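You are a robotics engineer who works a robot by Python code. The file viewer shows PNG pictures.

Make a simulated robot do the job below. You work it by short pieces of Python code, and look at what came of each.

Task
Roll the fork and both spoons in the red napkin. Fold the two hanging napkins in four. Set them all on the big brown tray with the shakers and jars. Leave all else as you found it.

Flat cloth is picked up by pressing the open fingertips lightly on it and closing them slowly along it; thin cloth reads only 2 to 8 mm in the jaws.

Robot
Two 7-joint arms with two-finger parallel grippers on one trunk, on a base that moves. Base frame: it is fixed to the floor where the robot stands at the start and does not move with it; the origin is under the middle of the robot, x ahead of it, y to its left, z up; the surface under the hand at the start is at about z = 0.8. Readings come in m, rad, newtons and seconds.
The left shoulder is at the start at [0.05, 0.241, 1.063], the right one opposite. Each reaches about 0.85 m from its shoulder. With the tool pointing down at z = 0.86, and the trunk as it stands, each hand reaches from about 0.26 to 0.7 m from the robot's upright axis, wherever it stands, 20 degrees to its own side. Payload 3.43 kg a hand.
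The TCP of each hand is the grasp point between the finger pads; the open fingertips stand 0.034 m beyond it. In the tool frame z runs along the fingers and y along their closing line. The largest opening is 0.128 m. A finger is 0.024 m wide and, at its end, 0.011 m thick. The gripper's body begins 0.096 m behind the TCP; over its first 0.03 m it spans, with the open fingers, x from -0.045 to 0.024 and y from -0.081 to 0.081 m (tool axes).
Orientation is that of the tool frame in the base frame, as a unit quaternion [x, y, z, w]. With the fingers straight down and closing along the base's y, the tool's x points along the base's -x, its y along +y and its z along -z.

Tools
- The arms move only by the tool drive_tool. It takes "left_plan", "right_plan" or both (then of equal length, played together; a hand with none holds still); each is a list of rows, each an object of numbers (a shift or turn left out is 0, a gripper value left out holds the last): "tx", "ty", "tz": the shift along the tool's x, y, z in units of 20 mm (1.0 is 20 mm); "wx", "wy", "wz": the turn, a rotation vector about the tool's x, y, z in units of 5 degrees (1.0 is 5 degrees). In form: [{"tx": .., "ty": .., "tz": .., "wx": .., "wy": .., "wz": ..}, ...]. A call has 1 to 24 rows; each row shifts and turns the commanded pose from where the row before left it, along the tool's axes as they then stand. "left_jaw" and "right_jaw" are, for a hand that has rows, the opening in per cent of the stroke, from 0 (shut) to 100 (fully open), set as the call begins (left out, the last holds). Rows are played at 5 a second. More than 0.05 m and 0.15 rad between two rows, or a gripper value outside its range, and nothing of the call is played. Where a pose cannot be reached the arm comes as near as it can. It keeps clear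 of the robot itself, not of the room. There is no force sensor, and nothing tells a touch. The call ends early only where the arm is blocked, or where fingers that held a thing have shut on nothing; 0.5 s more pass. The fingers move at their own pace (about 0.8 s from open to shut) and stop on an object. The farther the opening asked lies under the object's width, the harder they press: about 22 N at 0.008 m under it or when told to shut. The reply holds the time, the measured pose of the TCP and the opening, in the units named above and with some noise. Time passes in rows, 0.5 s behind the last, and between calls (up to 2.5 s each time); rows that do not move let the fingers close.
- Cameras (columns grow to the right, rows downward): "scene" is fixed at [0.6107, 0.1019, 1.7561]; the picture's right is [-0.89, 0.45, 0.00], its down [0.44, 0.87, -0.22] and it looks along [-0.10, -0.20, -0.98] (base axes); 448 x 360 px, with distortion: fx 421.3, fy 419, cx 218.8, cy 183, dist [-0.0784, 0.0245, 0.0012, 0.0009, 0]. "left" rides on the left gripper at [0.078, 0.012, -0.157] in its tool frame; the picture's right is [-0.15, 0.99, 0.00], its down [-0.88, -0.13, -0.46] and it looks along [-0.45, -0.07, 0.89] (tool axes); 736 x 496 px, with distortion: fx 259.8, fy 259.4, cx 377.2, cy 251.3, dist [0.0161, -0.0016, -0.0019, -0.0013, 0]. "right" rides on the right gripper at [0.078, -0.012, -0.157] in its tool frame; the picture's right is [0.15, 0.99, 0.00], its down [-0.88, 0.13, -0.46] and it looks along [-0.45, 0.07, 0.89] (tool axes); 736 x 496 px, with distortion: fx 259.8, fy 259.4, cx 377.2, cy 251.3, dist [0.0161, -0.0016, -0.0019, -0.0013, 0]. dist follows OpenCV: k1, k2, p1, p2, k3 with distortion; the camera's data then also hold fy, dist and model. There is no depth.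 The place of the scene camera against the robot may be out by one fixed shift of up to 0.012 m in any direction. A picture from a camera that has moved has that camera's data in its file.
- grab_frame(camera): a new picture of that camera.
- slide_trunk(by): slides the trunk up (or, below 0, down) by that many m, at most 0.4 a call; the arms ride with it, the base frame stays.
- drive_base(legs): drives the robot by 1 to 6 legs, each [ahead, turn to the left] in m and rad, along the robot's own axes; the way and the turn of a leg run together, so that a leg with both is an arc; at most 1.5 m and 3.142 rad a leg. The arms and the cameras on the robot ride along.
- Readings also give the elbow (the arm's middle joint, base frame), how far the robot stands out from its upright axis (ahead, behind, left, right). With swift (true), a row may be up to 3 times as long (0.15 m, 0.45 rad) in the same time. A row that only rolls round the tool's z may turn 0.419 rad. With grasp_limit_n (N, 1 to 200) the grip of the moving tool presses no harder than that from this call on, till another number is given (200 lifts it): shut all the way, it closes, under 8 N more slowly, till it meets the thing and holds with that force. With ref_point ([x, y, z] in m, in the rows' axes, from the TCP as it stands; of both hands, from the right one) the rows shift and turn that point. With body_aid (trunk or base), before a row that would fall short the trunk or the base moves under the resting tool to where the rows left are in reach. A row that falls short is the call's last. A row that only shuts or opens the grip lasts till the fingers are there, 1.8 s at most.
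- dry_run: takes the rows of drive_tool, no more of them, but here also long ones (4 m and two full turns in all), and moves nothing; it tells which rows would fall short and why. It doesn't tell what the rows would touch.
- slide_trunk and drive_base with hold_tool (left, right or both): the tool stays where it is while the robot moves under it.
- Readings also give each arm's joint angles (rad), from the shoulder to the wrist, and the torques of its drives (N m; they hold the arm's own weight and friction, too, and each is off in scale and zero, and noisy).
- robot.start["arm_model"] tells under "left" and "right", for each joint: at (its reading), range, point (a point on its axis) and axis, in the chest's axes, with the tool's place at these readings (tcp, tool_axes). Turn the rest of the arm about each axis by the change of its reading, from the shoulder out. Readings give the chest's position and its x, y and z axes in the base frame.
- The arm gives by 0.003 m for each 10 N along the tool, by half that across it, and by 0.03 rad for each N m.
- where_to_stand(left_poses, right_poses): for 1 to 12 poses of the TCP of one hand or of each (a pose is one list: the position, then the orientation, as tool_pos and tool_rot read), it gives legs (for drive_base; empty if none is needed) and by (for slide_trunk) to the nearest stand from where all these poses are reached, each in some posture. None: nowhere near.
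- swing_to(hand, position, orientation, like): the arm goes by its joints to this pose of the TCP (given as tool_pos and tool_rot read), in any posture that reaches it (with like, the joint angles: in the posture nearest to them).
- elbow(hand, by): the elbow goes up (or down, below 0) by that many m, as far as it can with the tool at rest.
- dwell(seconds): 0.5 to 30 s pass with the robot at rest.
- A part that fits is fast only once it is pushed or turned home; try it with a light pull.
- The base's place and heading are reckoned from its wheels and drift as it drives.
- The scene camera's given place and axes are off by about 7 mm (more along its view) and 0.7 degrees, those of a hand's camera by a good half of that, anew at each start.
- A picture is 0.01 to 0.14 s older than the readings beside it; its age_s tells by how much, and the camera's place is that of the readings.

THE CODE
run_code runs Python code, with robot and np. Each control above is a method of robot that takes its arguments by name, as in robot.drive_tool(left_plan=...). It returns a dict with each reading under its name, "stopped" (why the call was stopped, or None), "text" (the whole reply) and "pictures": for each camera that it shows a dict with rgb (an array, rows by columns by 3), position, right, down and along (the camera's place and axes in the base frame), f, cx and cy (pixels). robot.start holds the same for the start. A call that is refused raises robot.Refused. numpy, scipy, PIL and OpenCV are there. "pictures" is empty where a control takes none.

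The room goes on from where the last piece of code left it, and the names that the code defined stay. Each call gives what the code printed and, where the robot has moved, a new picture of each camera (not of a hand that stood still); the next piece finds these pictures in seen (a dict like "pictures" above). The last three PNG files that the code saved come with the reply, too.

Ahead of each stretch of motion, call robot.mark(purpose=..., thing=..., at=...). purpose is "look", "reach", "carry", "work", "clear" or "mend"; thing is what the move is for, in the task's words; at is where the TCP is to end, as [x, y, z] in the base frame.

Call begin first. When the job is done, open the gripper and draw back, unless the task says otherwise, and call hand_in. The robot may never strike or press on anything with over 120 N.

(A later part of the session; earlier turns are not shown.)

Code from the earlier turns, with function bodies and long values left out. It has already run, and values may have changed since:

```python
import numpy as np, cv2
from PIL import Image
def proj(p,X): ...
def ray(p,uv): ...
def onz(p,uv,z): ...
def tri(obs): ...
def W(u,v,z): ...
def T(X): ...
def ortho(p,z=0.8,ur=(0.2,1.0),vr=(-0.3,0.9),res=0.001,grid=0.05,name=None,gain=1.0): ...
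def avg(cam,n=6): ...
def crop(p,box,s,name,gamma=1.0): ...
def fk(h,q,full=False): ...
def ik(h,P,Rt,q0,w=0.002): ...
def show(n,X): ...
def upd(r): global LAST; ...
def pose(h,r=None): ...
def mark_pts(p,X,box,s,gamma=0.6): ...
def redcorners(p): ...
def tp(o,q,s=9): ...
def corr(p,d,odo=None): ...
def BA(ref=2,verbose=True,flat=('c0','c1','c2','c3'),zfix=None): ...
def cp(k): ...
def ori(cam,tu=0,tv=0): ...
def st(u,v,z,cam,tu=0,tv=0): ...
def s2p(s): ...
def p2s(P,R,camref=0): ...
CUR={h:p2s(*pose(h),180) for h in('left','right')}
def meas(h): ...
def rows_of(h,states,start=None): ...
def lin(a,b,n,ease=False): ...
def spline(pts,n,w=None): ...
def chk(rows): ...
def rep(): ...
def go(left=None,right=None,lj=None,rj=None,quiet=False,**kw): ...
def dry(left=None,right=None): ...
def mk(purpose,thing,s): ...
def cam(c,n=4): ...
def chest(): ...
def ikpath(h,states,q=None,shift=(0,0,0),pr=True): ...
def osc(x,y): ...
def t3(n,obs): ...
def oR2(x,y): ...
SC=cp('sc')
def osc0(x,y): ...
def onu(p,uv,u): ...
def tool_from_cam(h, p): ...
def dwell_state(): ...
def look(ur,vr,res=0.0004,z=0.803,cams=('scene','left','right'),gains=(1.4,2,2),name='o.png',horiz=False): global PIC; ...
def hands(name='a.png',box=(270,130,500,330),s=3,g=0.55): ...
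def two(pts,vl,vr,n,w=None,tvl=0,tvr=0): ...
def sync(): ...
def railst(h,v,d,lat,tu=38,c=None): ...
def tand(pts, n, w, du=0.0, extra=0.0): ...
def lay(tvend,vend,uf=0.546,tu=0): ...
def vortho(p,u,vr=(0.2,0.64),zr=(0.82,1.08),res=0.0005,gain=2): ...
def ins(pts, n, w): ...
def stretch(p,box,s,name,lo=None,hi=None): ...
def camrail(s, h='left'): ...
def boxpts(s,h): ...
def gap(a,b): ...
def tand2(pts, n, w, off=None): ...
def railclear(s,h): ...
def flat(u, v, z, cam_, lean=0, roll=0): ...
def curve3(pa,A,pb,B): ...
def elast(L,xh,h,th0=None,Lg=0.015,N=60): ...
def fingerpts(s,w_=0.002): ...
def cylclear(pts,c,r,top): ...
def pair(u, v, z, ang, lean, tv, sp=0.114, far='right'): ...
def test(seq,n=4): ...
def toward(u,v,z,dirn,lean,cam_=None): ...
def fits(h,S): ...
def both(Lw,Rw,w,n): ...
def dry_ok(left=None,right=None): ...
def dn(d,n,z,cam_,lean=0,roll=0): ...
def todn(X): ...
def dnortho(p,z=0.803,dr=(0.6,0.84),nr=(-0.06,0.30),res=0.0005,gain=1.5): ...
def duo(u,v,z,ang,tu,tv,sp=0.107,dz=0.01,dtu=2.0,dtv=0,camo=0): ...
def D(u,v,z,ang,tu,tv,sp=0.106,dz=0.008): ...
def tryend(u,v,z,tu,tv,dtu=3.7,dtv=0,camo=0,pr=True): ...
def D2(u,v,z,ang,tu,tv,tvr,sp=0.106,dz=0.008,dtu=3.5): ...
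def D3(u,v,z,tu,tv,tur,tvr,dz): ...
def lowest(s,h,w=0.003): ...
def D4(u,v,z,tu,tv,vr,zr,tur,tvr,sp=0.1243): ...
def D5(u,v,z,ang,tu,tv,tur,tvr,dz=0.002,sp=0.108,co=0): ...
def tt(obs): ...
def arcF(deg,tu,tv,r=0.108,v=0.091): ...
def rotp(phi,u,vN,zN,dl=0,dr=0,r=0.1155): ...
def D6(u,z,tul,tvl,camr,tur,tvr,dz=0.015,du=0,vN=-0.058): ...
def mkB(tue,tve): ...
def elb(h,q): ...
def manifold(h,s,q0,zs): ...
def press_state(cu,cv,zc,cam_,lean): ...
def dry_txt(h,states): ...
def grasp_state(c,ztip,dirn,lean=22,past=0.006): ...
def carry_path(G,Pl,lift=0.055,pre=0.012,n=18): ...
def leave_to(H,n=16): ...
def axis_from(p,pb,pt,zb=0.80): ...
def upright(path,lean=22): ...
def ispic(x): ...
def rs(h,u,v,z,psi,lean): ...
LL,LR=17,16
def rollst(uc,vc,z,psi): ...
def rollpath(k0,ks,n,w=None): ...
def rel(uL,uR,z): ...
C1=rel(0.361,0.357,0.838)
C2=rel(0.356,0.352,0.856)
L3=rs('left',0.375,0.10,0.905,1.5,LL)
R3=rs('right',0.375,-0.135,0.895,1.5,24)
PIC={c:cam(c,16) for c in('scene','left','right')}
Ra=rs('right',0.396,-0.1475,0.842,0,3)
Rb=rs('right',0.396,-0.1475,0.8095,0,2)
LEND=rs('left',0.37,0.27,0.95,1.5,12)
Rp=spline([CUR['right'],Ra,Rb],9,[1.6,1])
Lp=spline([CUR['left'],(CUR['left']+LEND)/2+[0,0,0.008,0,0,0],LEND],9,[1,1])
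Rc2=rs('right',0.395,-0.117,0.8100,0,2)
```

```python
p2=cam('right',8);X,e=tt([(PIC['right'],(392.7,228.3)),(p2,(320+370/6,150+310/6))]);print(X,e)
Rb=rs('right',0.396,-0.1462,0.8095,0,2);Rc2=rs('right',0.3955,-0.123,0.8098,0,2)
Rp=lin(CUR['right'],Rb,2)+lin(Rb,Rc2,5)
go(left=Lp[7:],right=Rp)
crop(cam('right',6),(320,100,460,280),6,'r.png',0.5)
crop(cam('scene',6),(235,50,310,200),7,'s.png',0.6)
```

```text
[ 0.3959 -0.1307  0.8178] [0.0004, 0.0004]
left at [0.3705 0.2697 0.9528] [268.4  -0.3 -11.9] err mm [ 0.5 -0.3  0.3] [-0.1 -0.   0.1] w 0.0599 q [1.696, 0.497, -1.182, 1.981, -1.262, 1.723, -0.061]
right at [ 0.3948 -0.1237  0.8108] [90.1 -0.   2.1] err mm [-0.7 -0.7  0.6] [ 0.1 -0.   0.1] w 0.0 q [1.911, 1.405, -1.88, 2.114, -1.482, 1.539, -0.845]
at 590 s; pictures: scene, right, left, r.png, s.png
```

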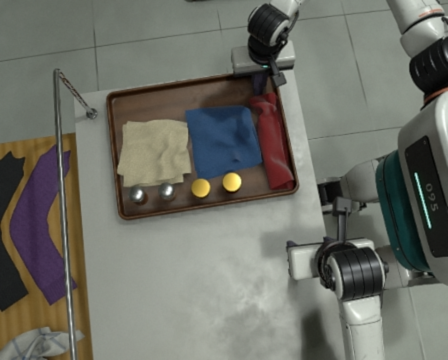

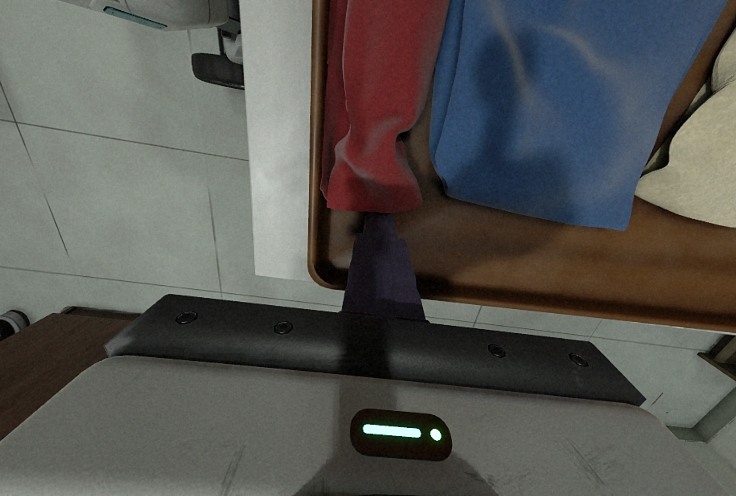

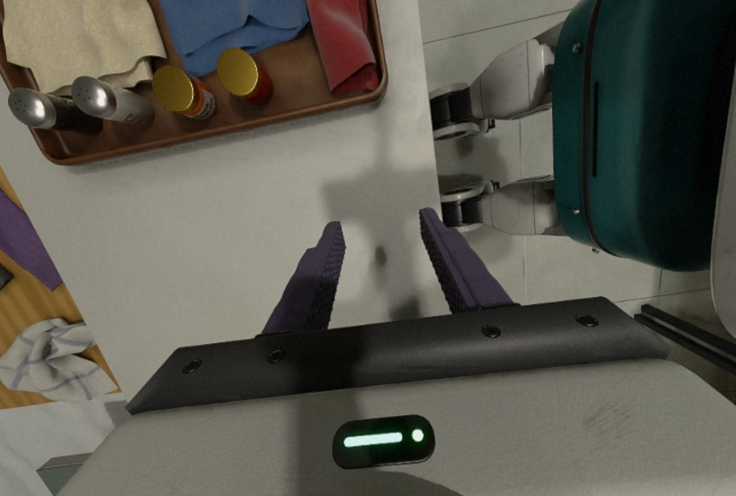

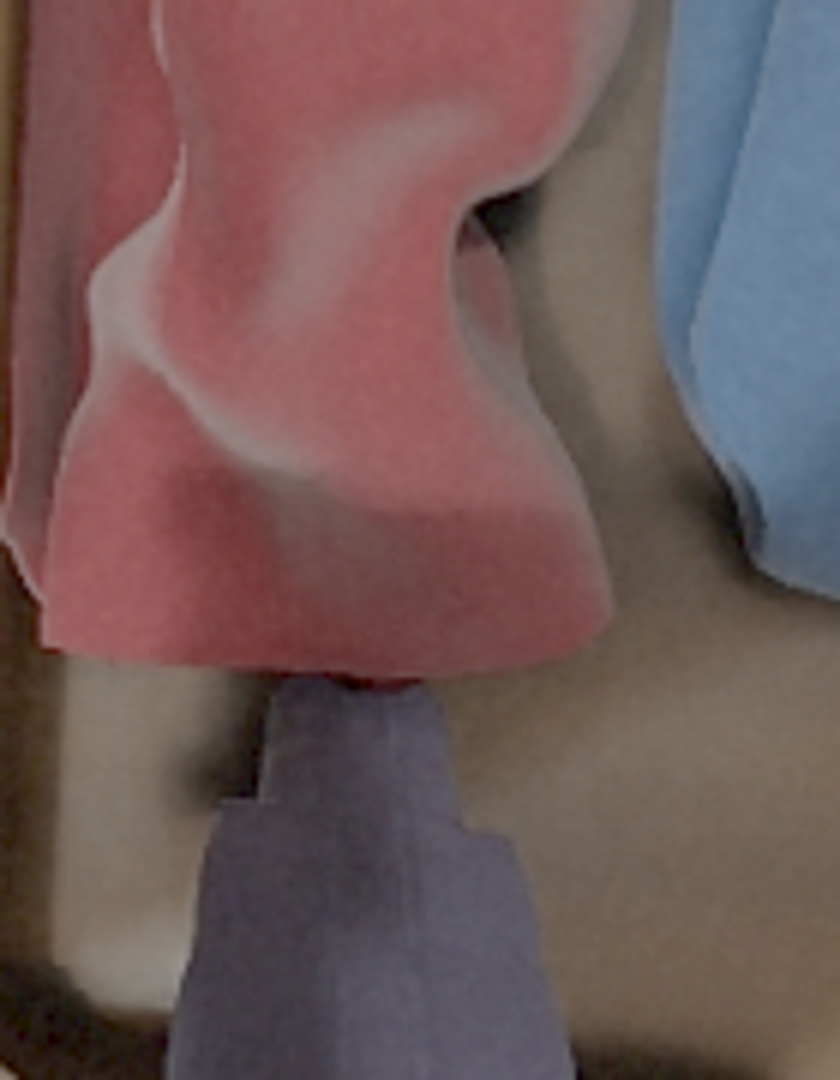

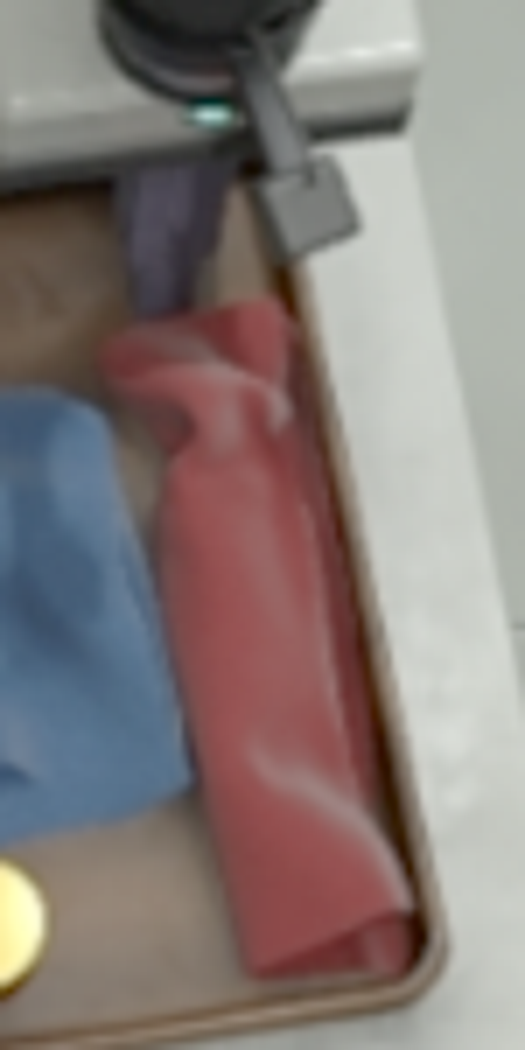

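```python
R1=rs('right',0.3955,-0.136,0.8125,0,2);R2=rs('right',0.394,-0.146,0.85,0,4);REND=rs('right',0.385,-0.165,0.95,0,14)
Rp=spline([CUR['right'],R1,R2,REND],10,[1,1.5,2.5])
print(np.round([[s[1],s[2]] for s in Rp],4).tolist())
if dry_ok(right=Rp):
    mk('clear','small spoon',REND)
    go(right=Rp[:5],quiet=True)
    go(right=Rp[5:],rj=60)
    PIC={c:cam(c,16) for c in('scene','left','right')}
    crop(PIC['scene'],(95,55,315,230),6,'s.png',0.7)
    crop(PIC['right'],(330,0,700,260),4,'r.png',0.55)
    crop(PIC['left'],(0,0,420,190),4,'l.png',0.55)
```

```text
[[-0.1303, 0.811], [-0.136, 0.8129], [-0.1398, 0.8204], [-0.1428, 0.8347], [-0.146, 0.8508], [-0.1496, 0.8672], [-0.1533, 0.8857], [-0.1571, 0.9061], [-0.161, 0.9286], [-0.165, 0.9529]]
every row is in reach
left at [0.3705 0.2697 0.9527] [268.4  -0.3 -12. ] err mm [ 0.5 -0.3  0.3] [-0.1 -0.  -0. ] w 0.0599 q [1.696, 0.497, -1.182, 1.981, -1.262, 1.723, -0.061]
right at [ 0.3844 -0.1655  0.9545] [89.9  0.2 14. ] err mm [-0.6 -0.5  1.6] [-0.1  0.2  0. ] w 0.0602 q [2.082, 1.489, -1.607, 1.845, -1.157, 1.899, -1.059]
at 592 s; pictures: scene, right, s.png, r.png, l.png
```

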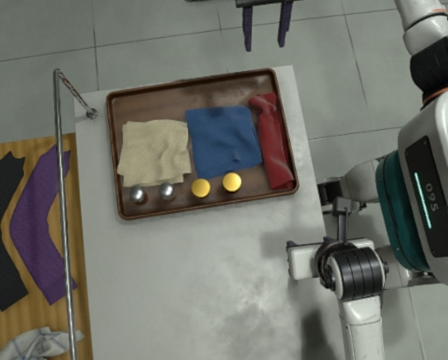

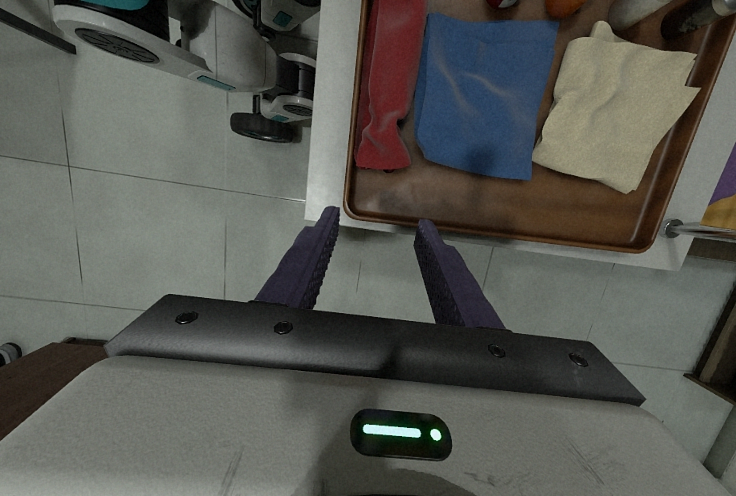

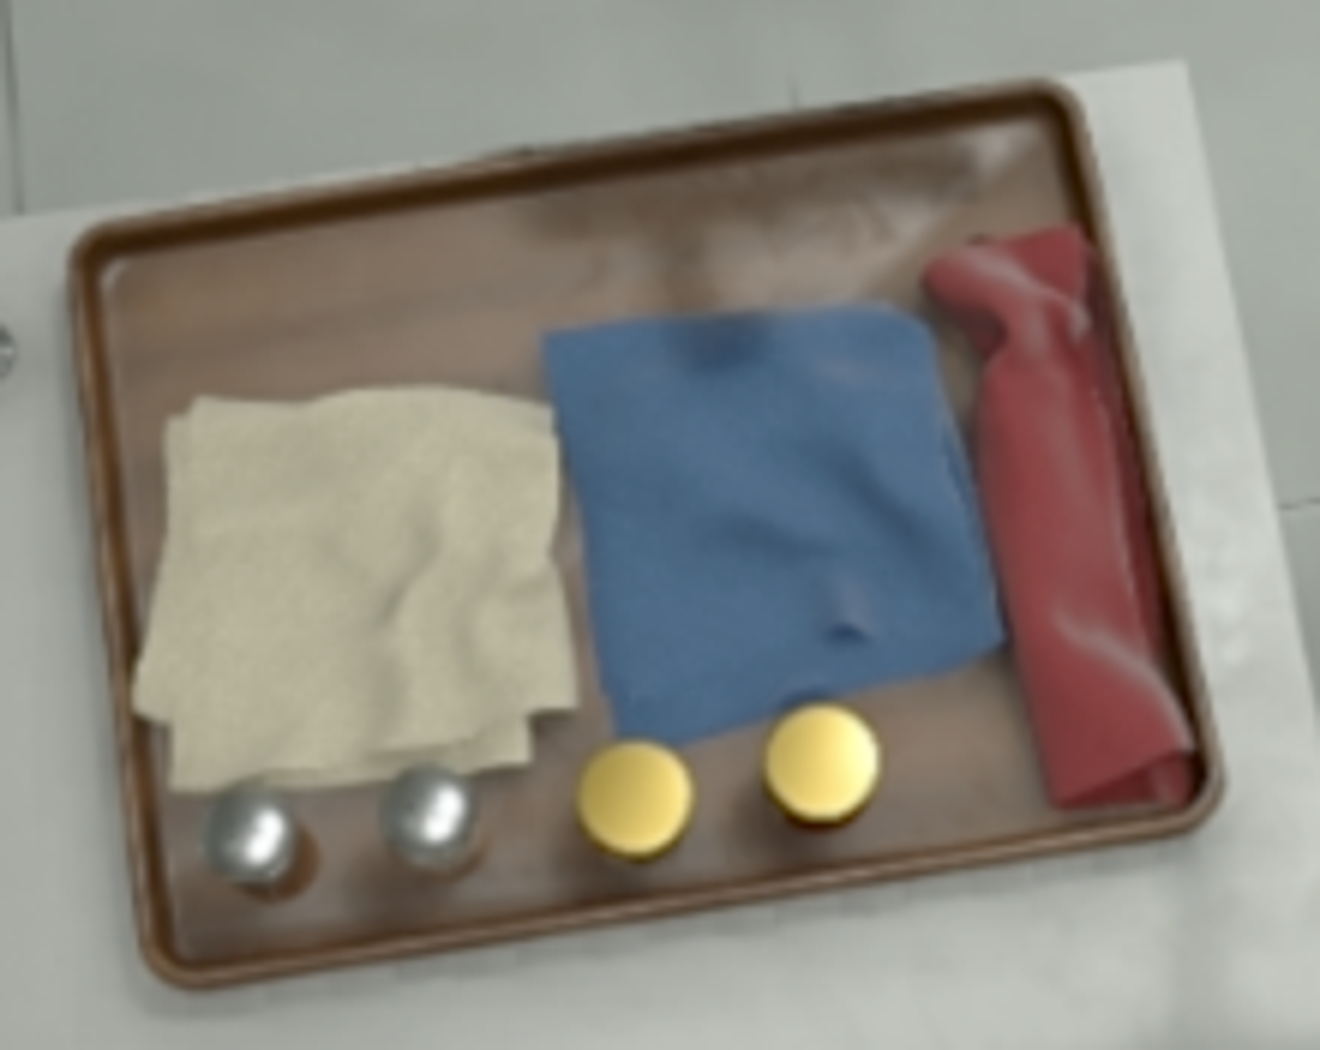

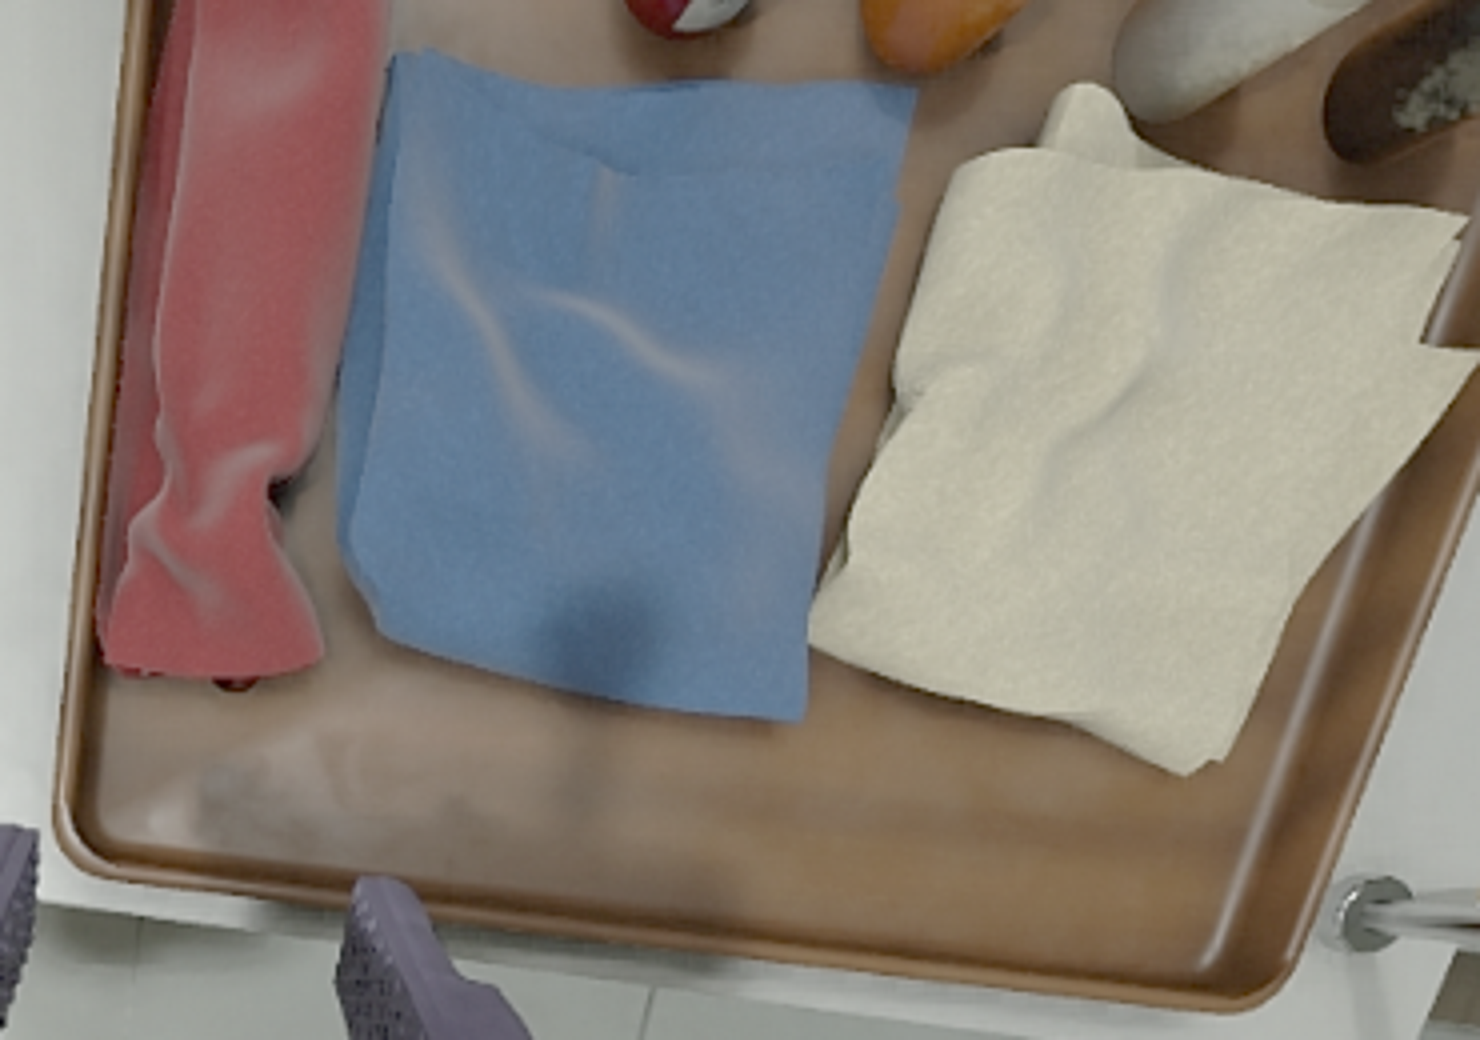

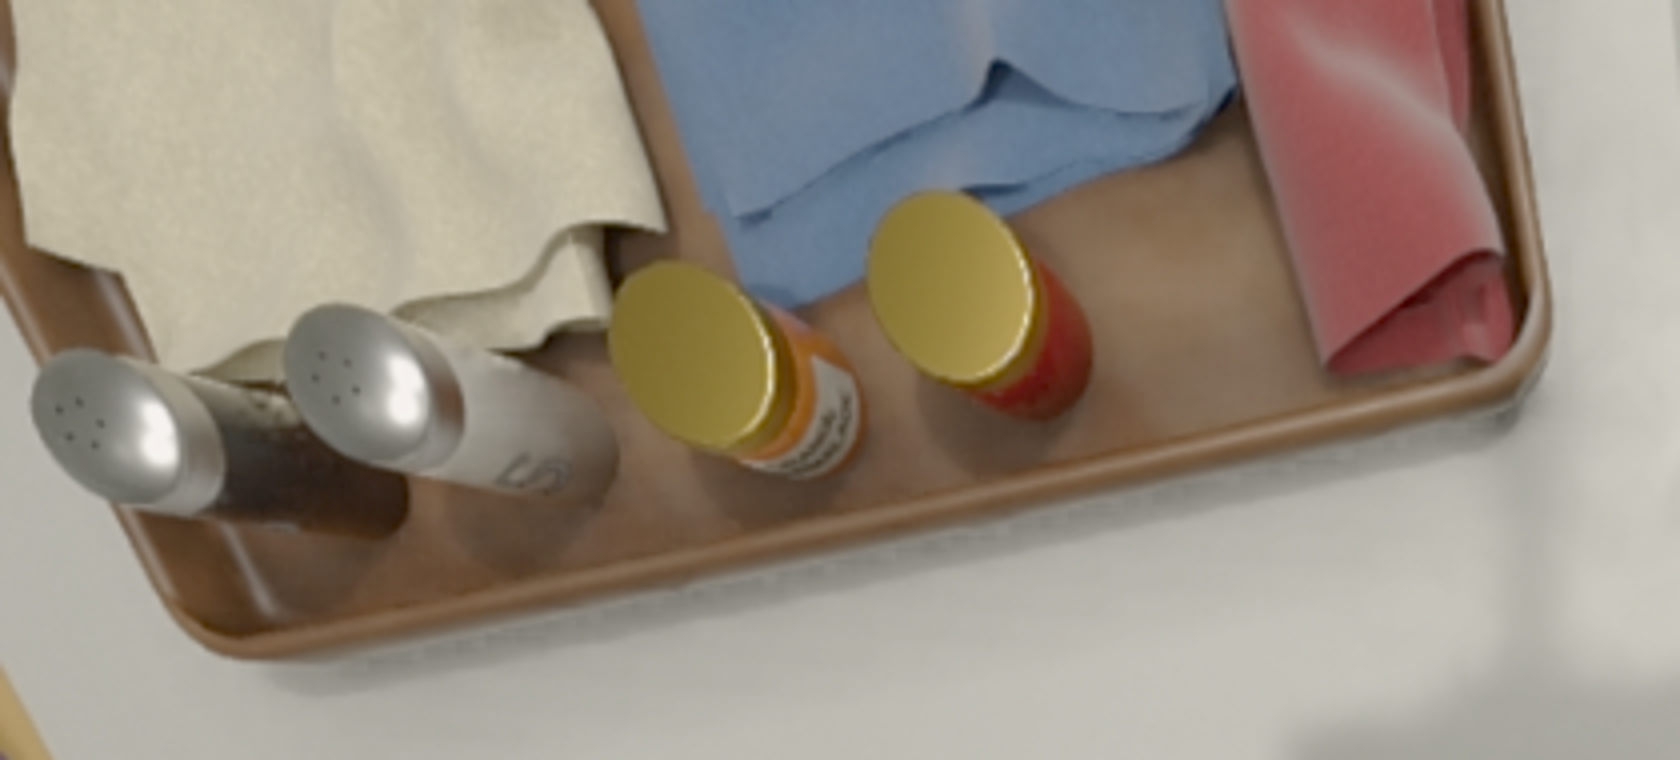

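```python
before=PIC['scene']
r=upd(robot.dwell(seconds=3))
now=cam('scene',16)
d=np.abs(now['rgb'].astype(int)-before['rgb'].astype(int)).sum(2);print('changed px on tray',int((d[60:225,100:305]>45).sum()))
A=ortho(SC,z=0.815,ur=(0.28,0.86),vr=(-0.21,0.50),res=0.001,grid=0.05,gain=1.4);B=ortho(now,z=0.815,ur=(0.28,0.86),vr=(-0.21,0.50),res=0.001,grid=0.05,gain=1.4)
Image.fromarray(np.hstack([A,B])).save('final.png')
import cv2
res=0.001;o=np.array(ortho(now,z=0.815,ur=(0.33,0.77),vr=(-0.17,0.15),res=res,grid=10,gain=1.0)).astype(int)
R_,G_,B_=o[...,0],o[...,1],o[...,2]
for n,m in(('blue',B_>R_+25),('red',(R_>G_+45)&(G_<90)&(np.abs(G_-B_)<15)),('beige',(G_>B_+15)&(np.abs(R_-G_)<14)&(G_>120)&(B_>95))):
    k,lab,stt,_=cv2.connectedComponentsWithStats(m.astype(np.uint8));i=1+np.argmax(stt[1:,4]);ys,xs=np.nonzero(lab==i)
    print(n,'box m',np.round(np.array(cv2.minAreaRect(np.c_[xs,ys].astype(np.float32))[1])*res,3),'area',round(len(xs)*res*res,4))
```

```text
changed px on tray 0
blue box m [0.176 0.349] area 0.0252
red box m [0.05  0.124] area 0.0053
beige box m [0.166 0.087] area 0.0123
at 595 s; pictures: scene, final.png
```

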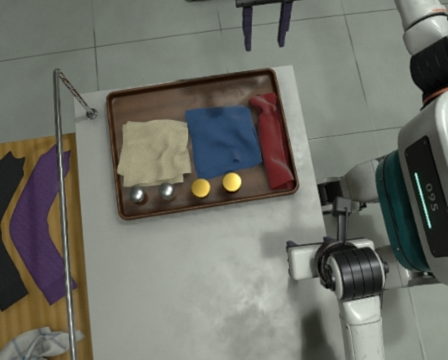

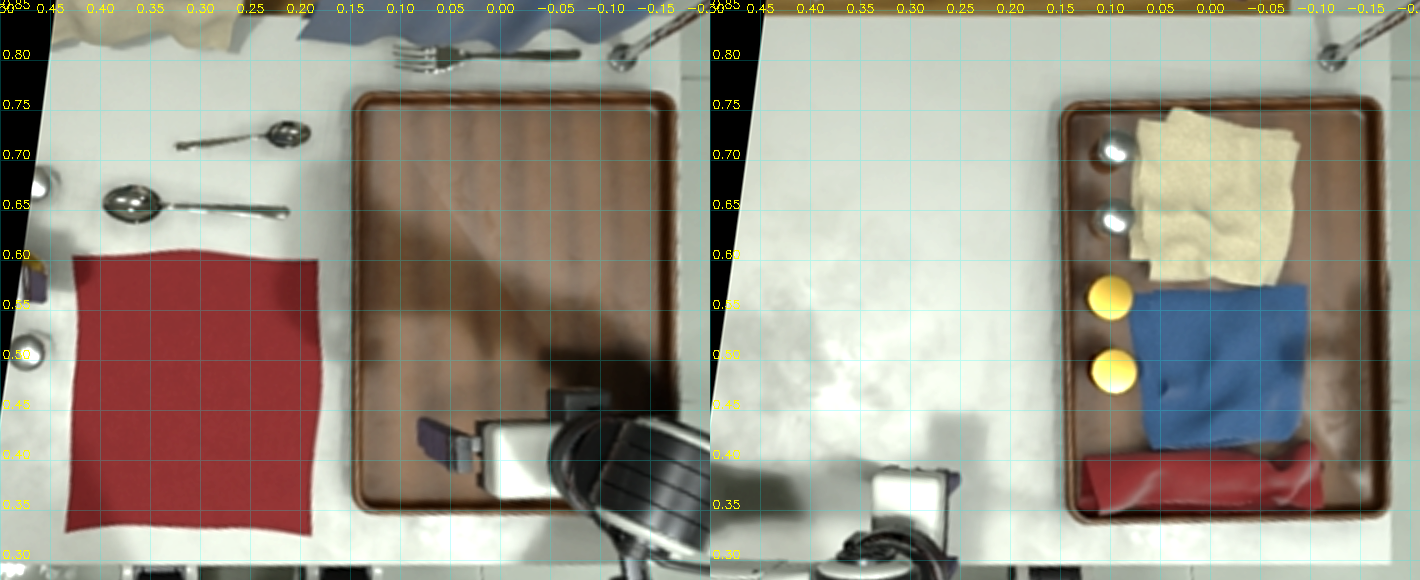

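Request:
hand_in()

```text
Handed in.
```

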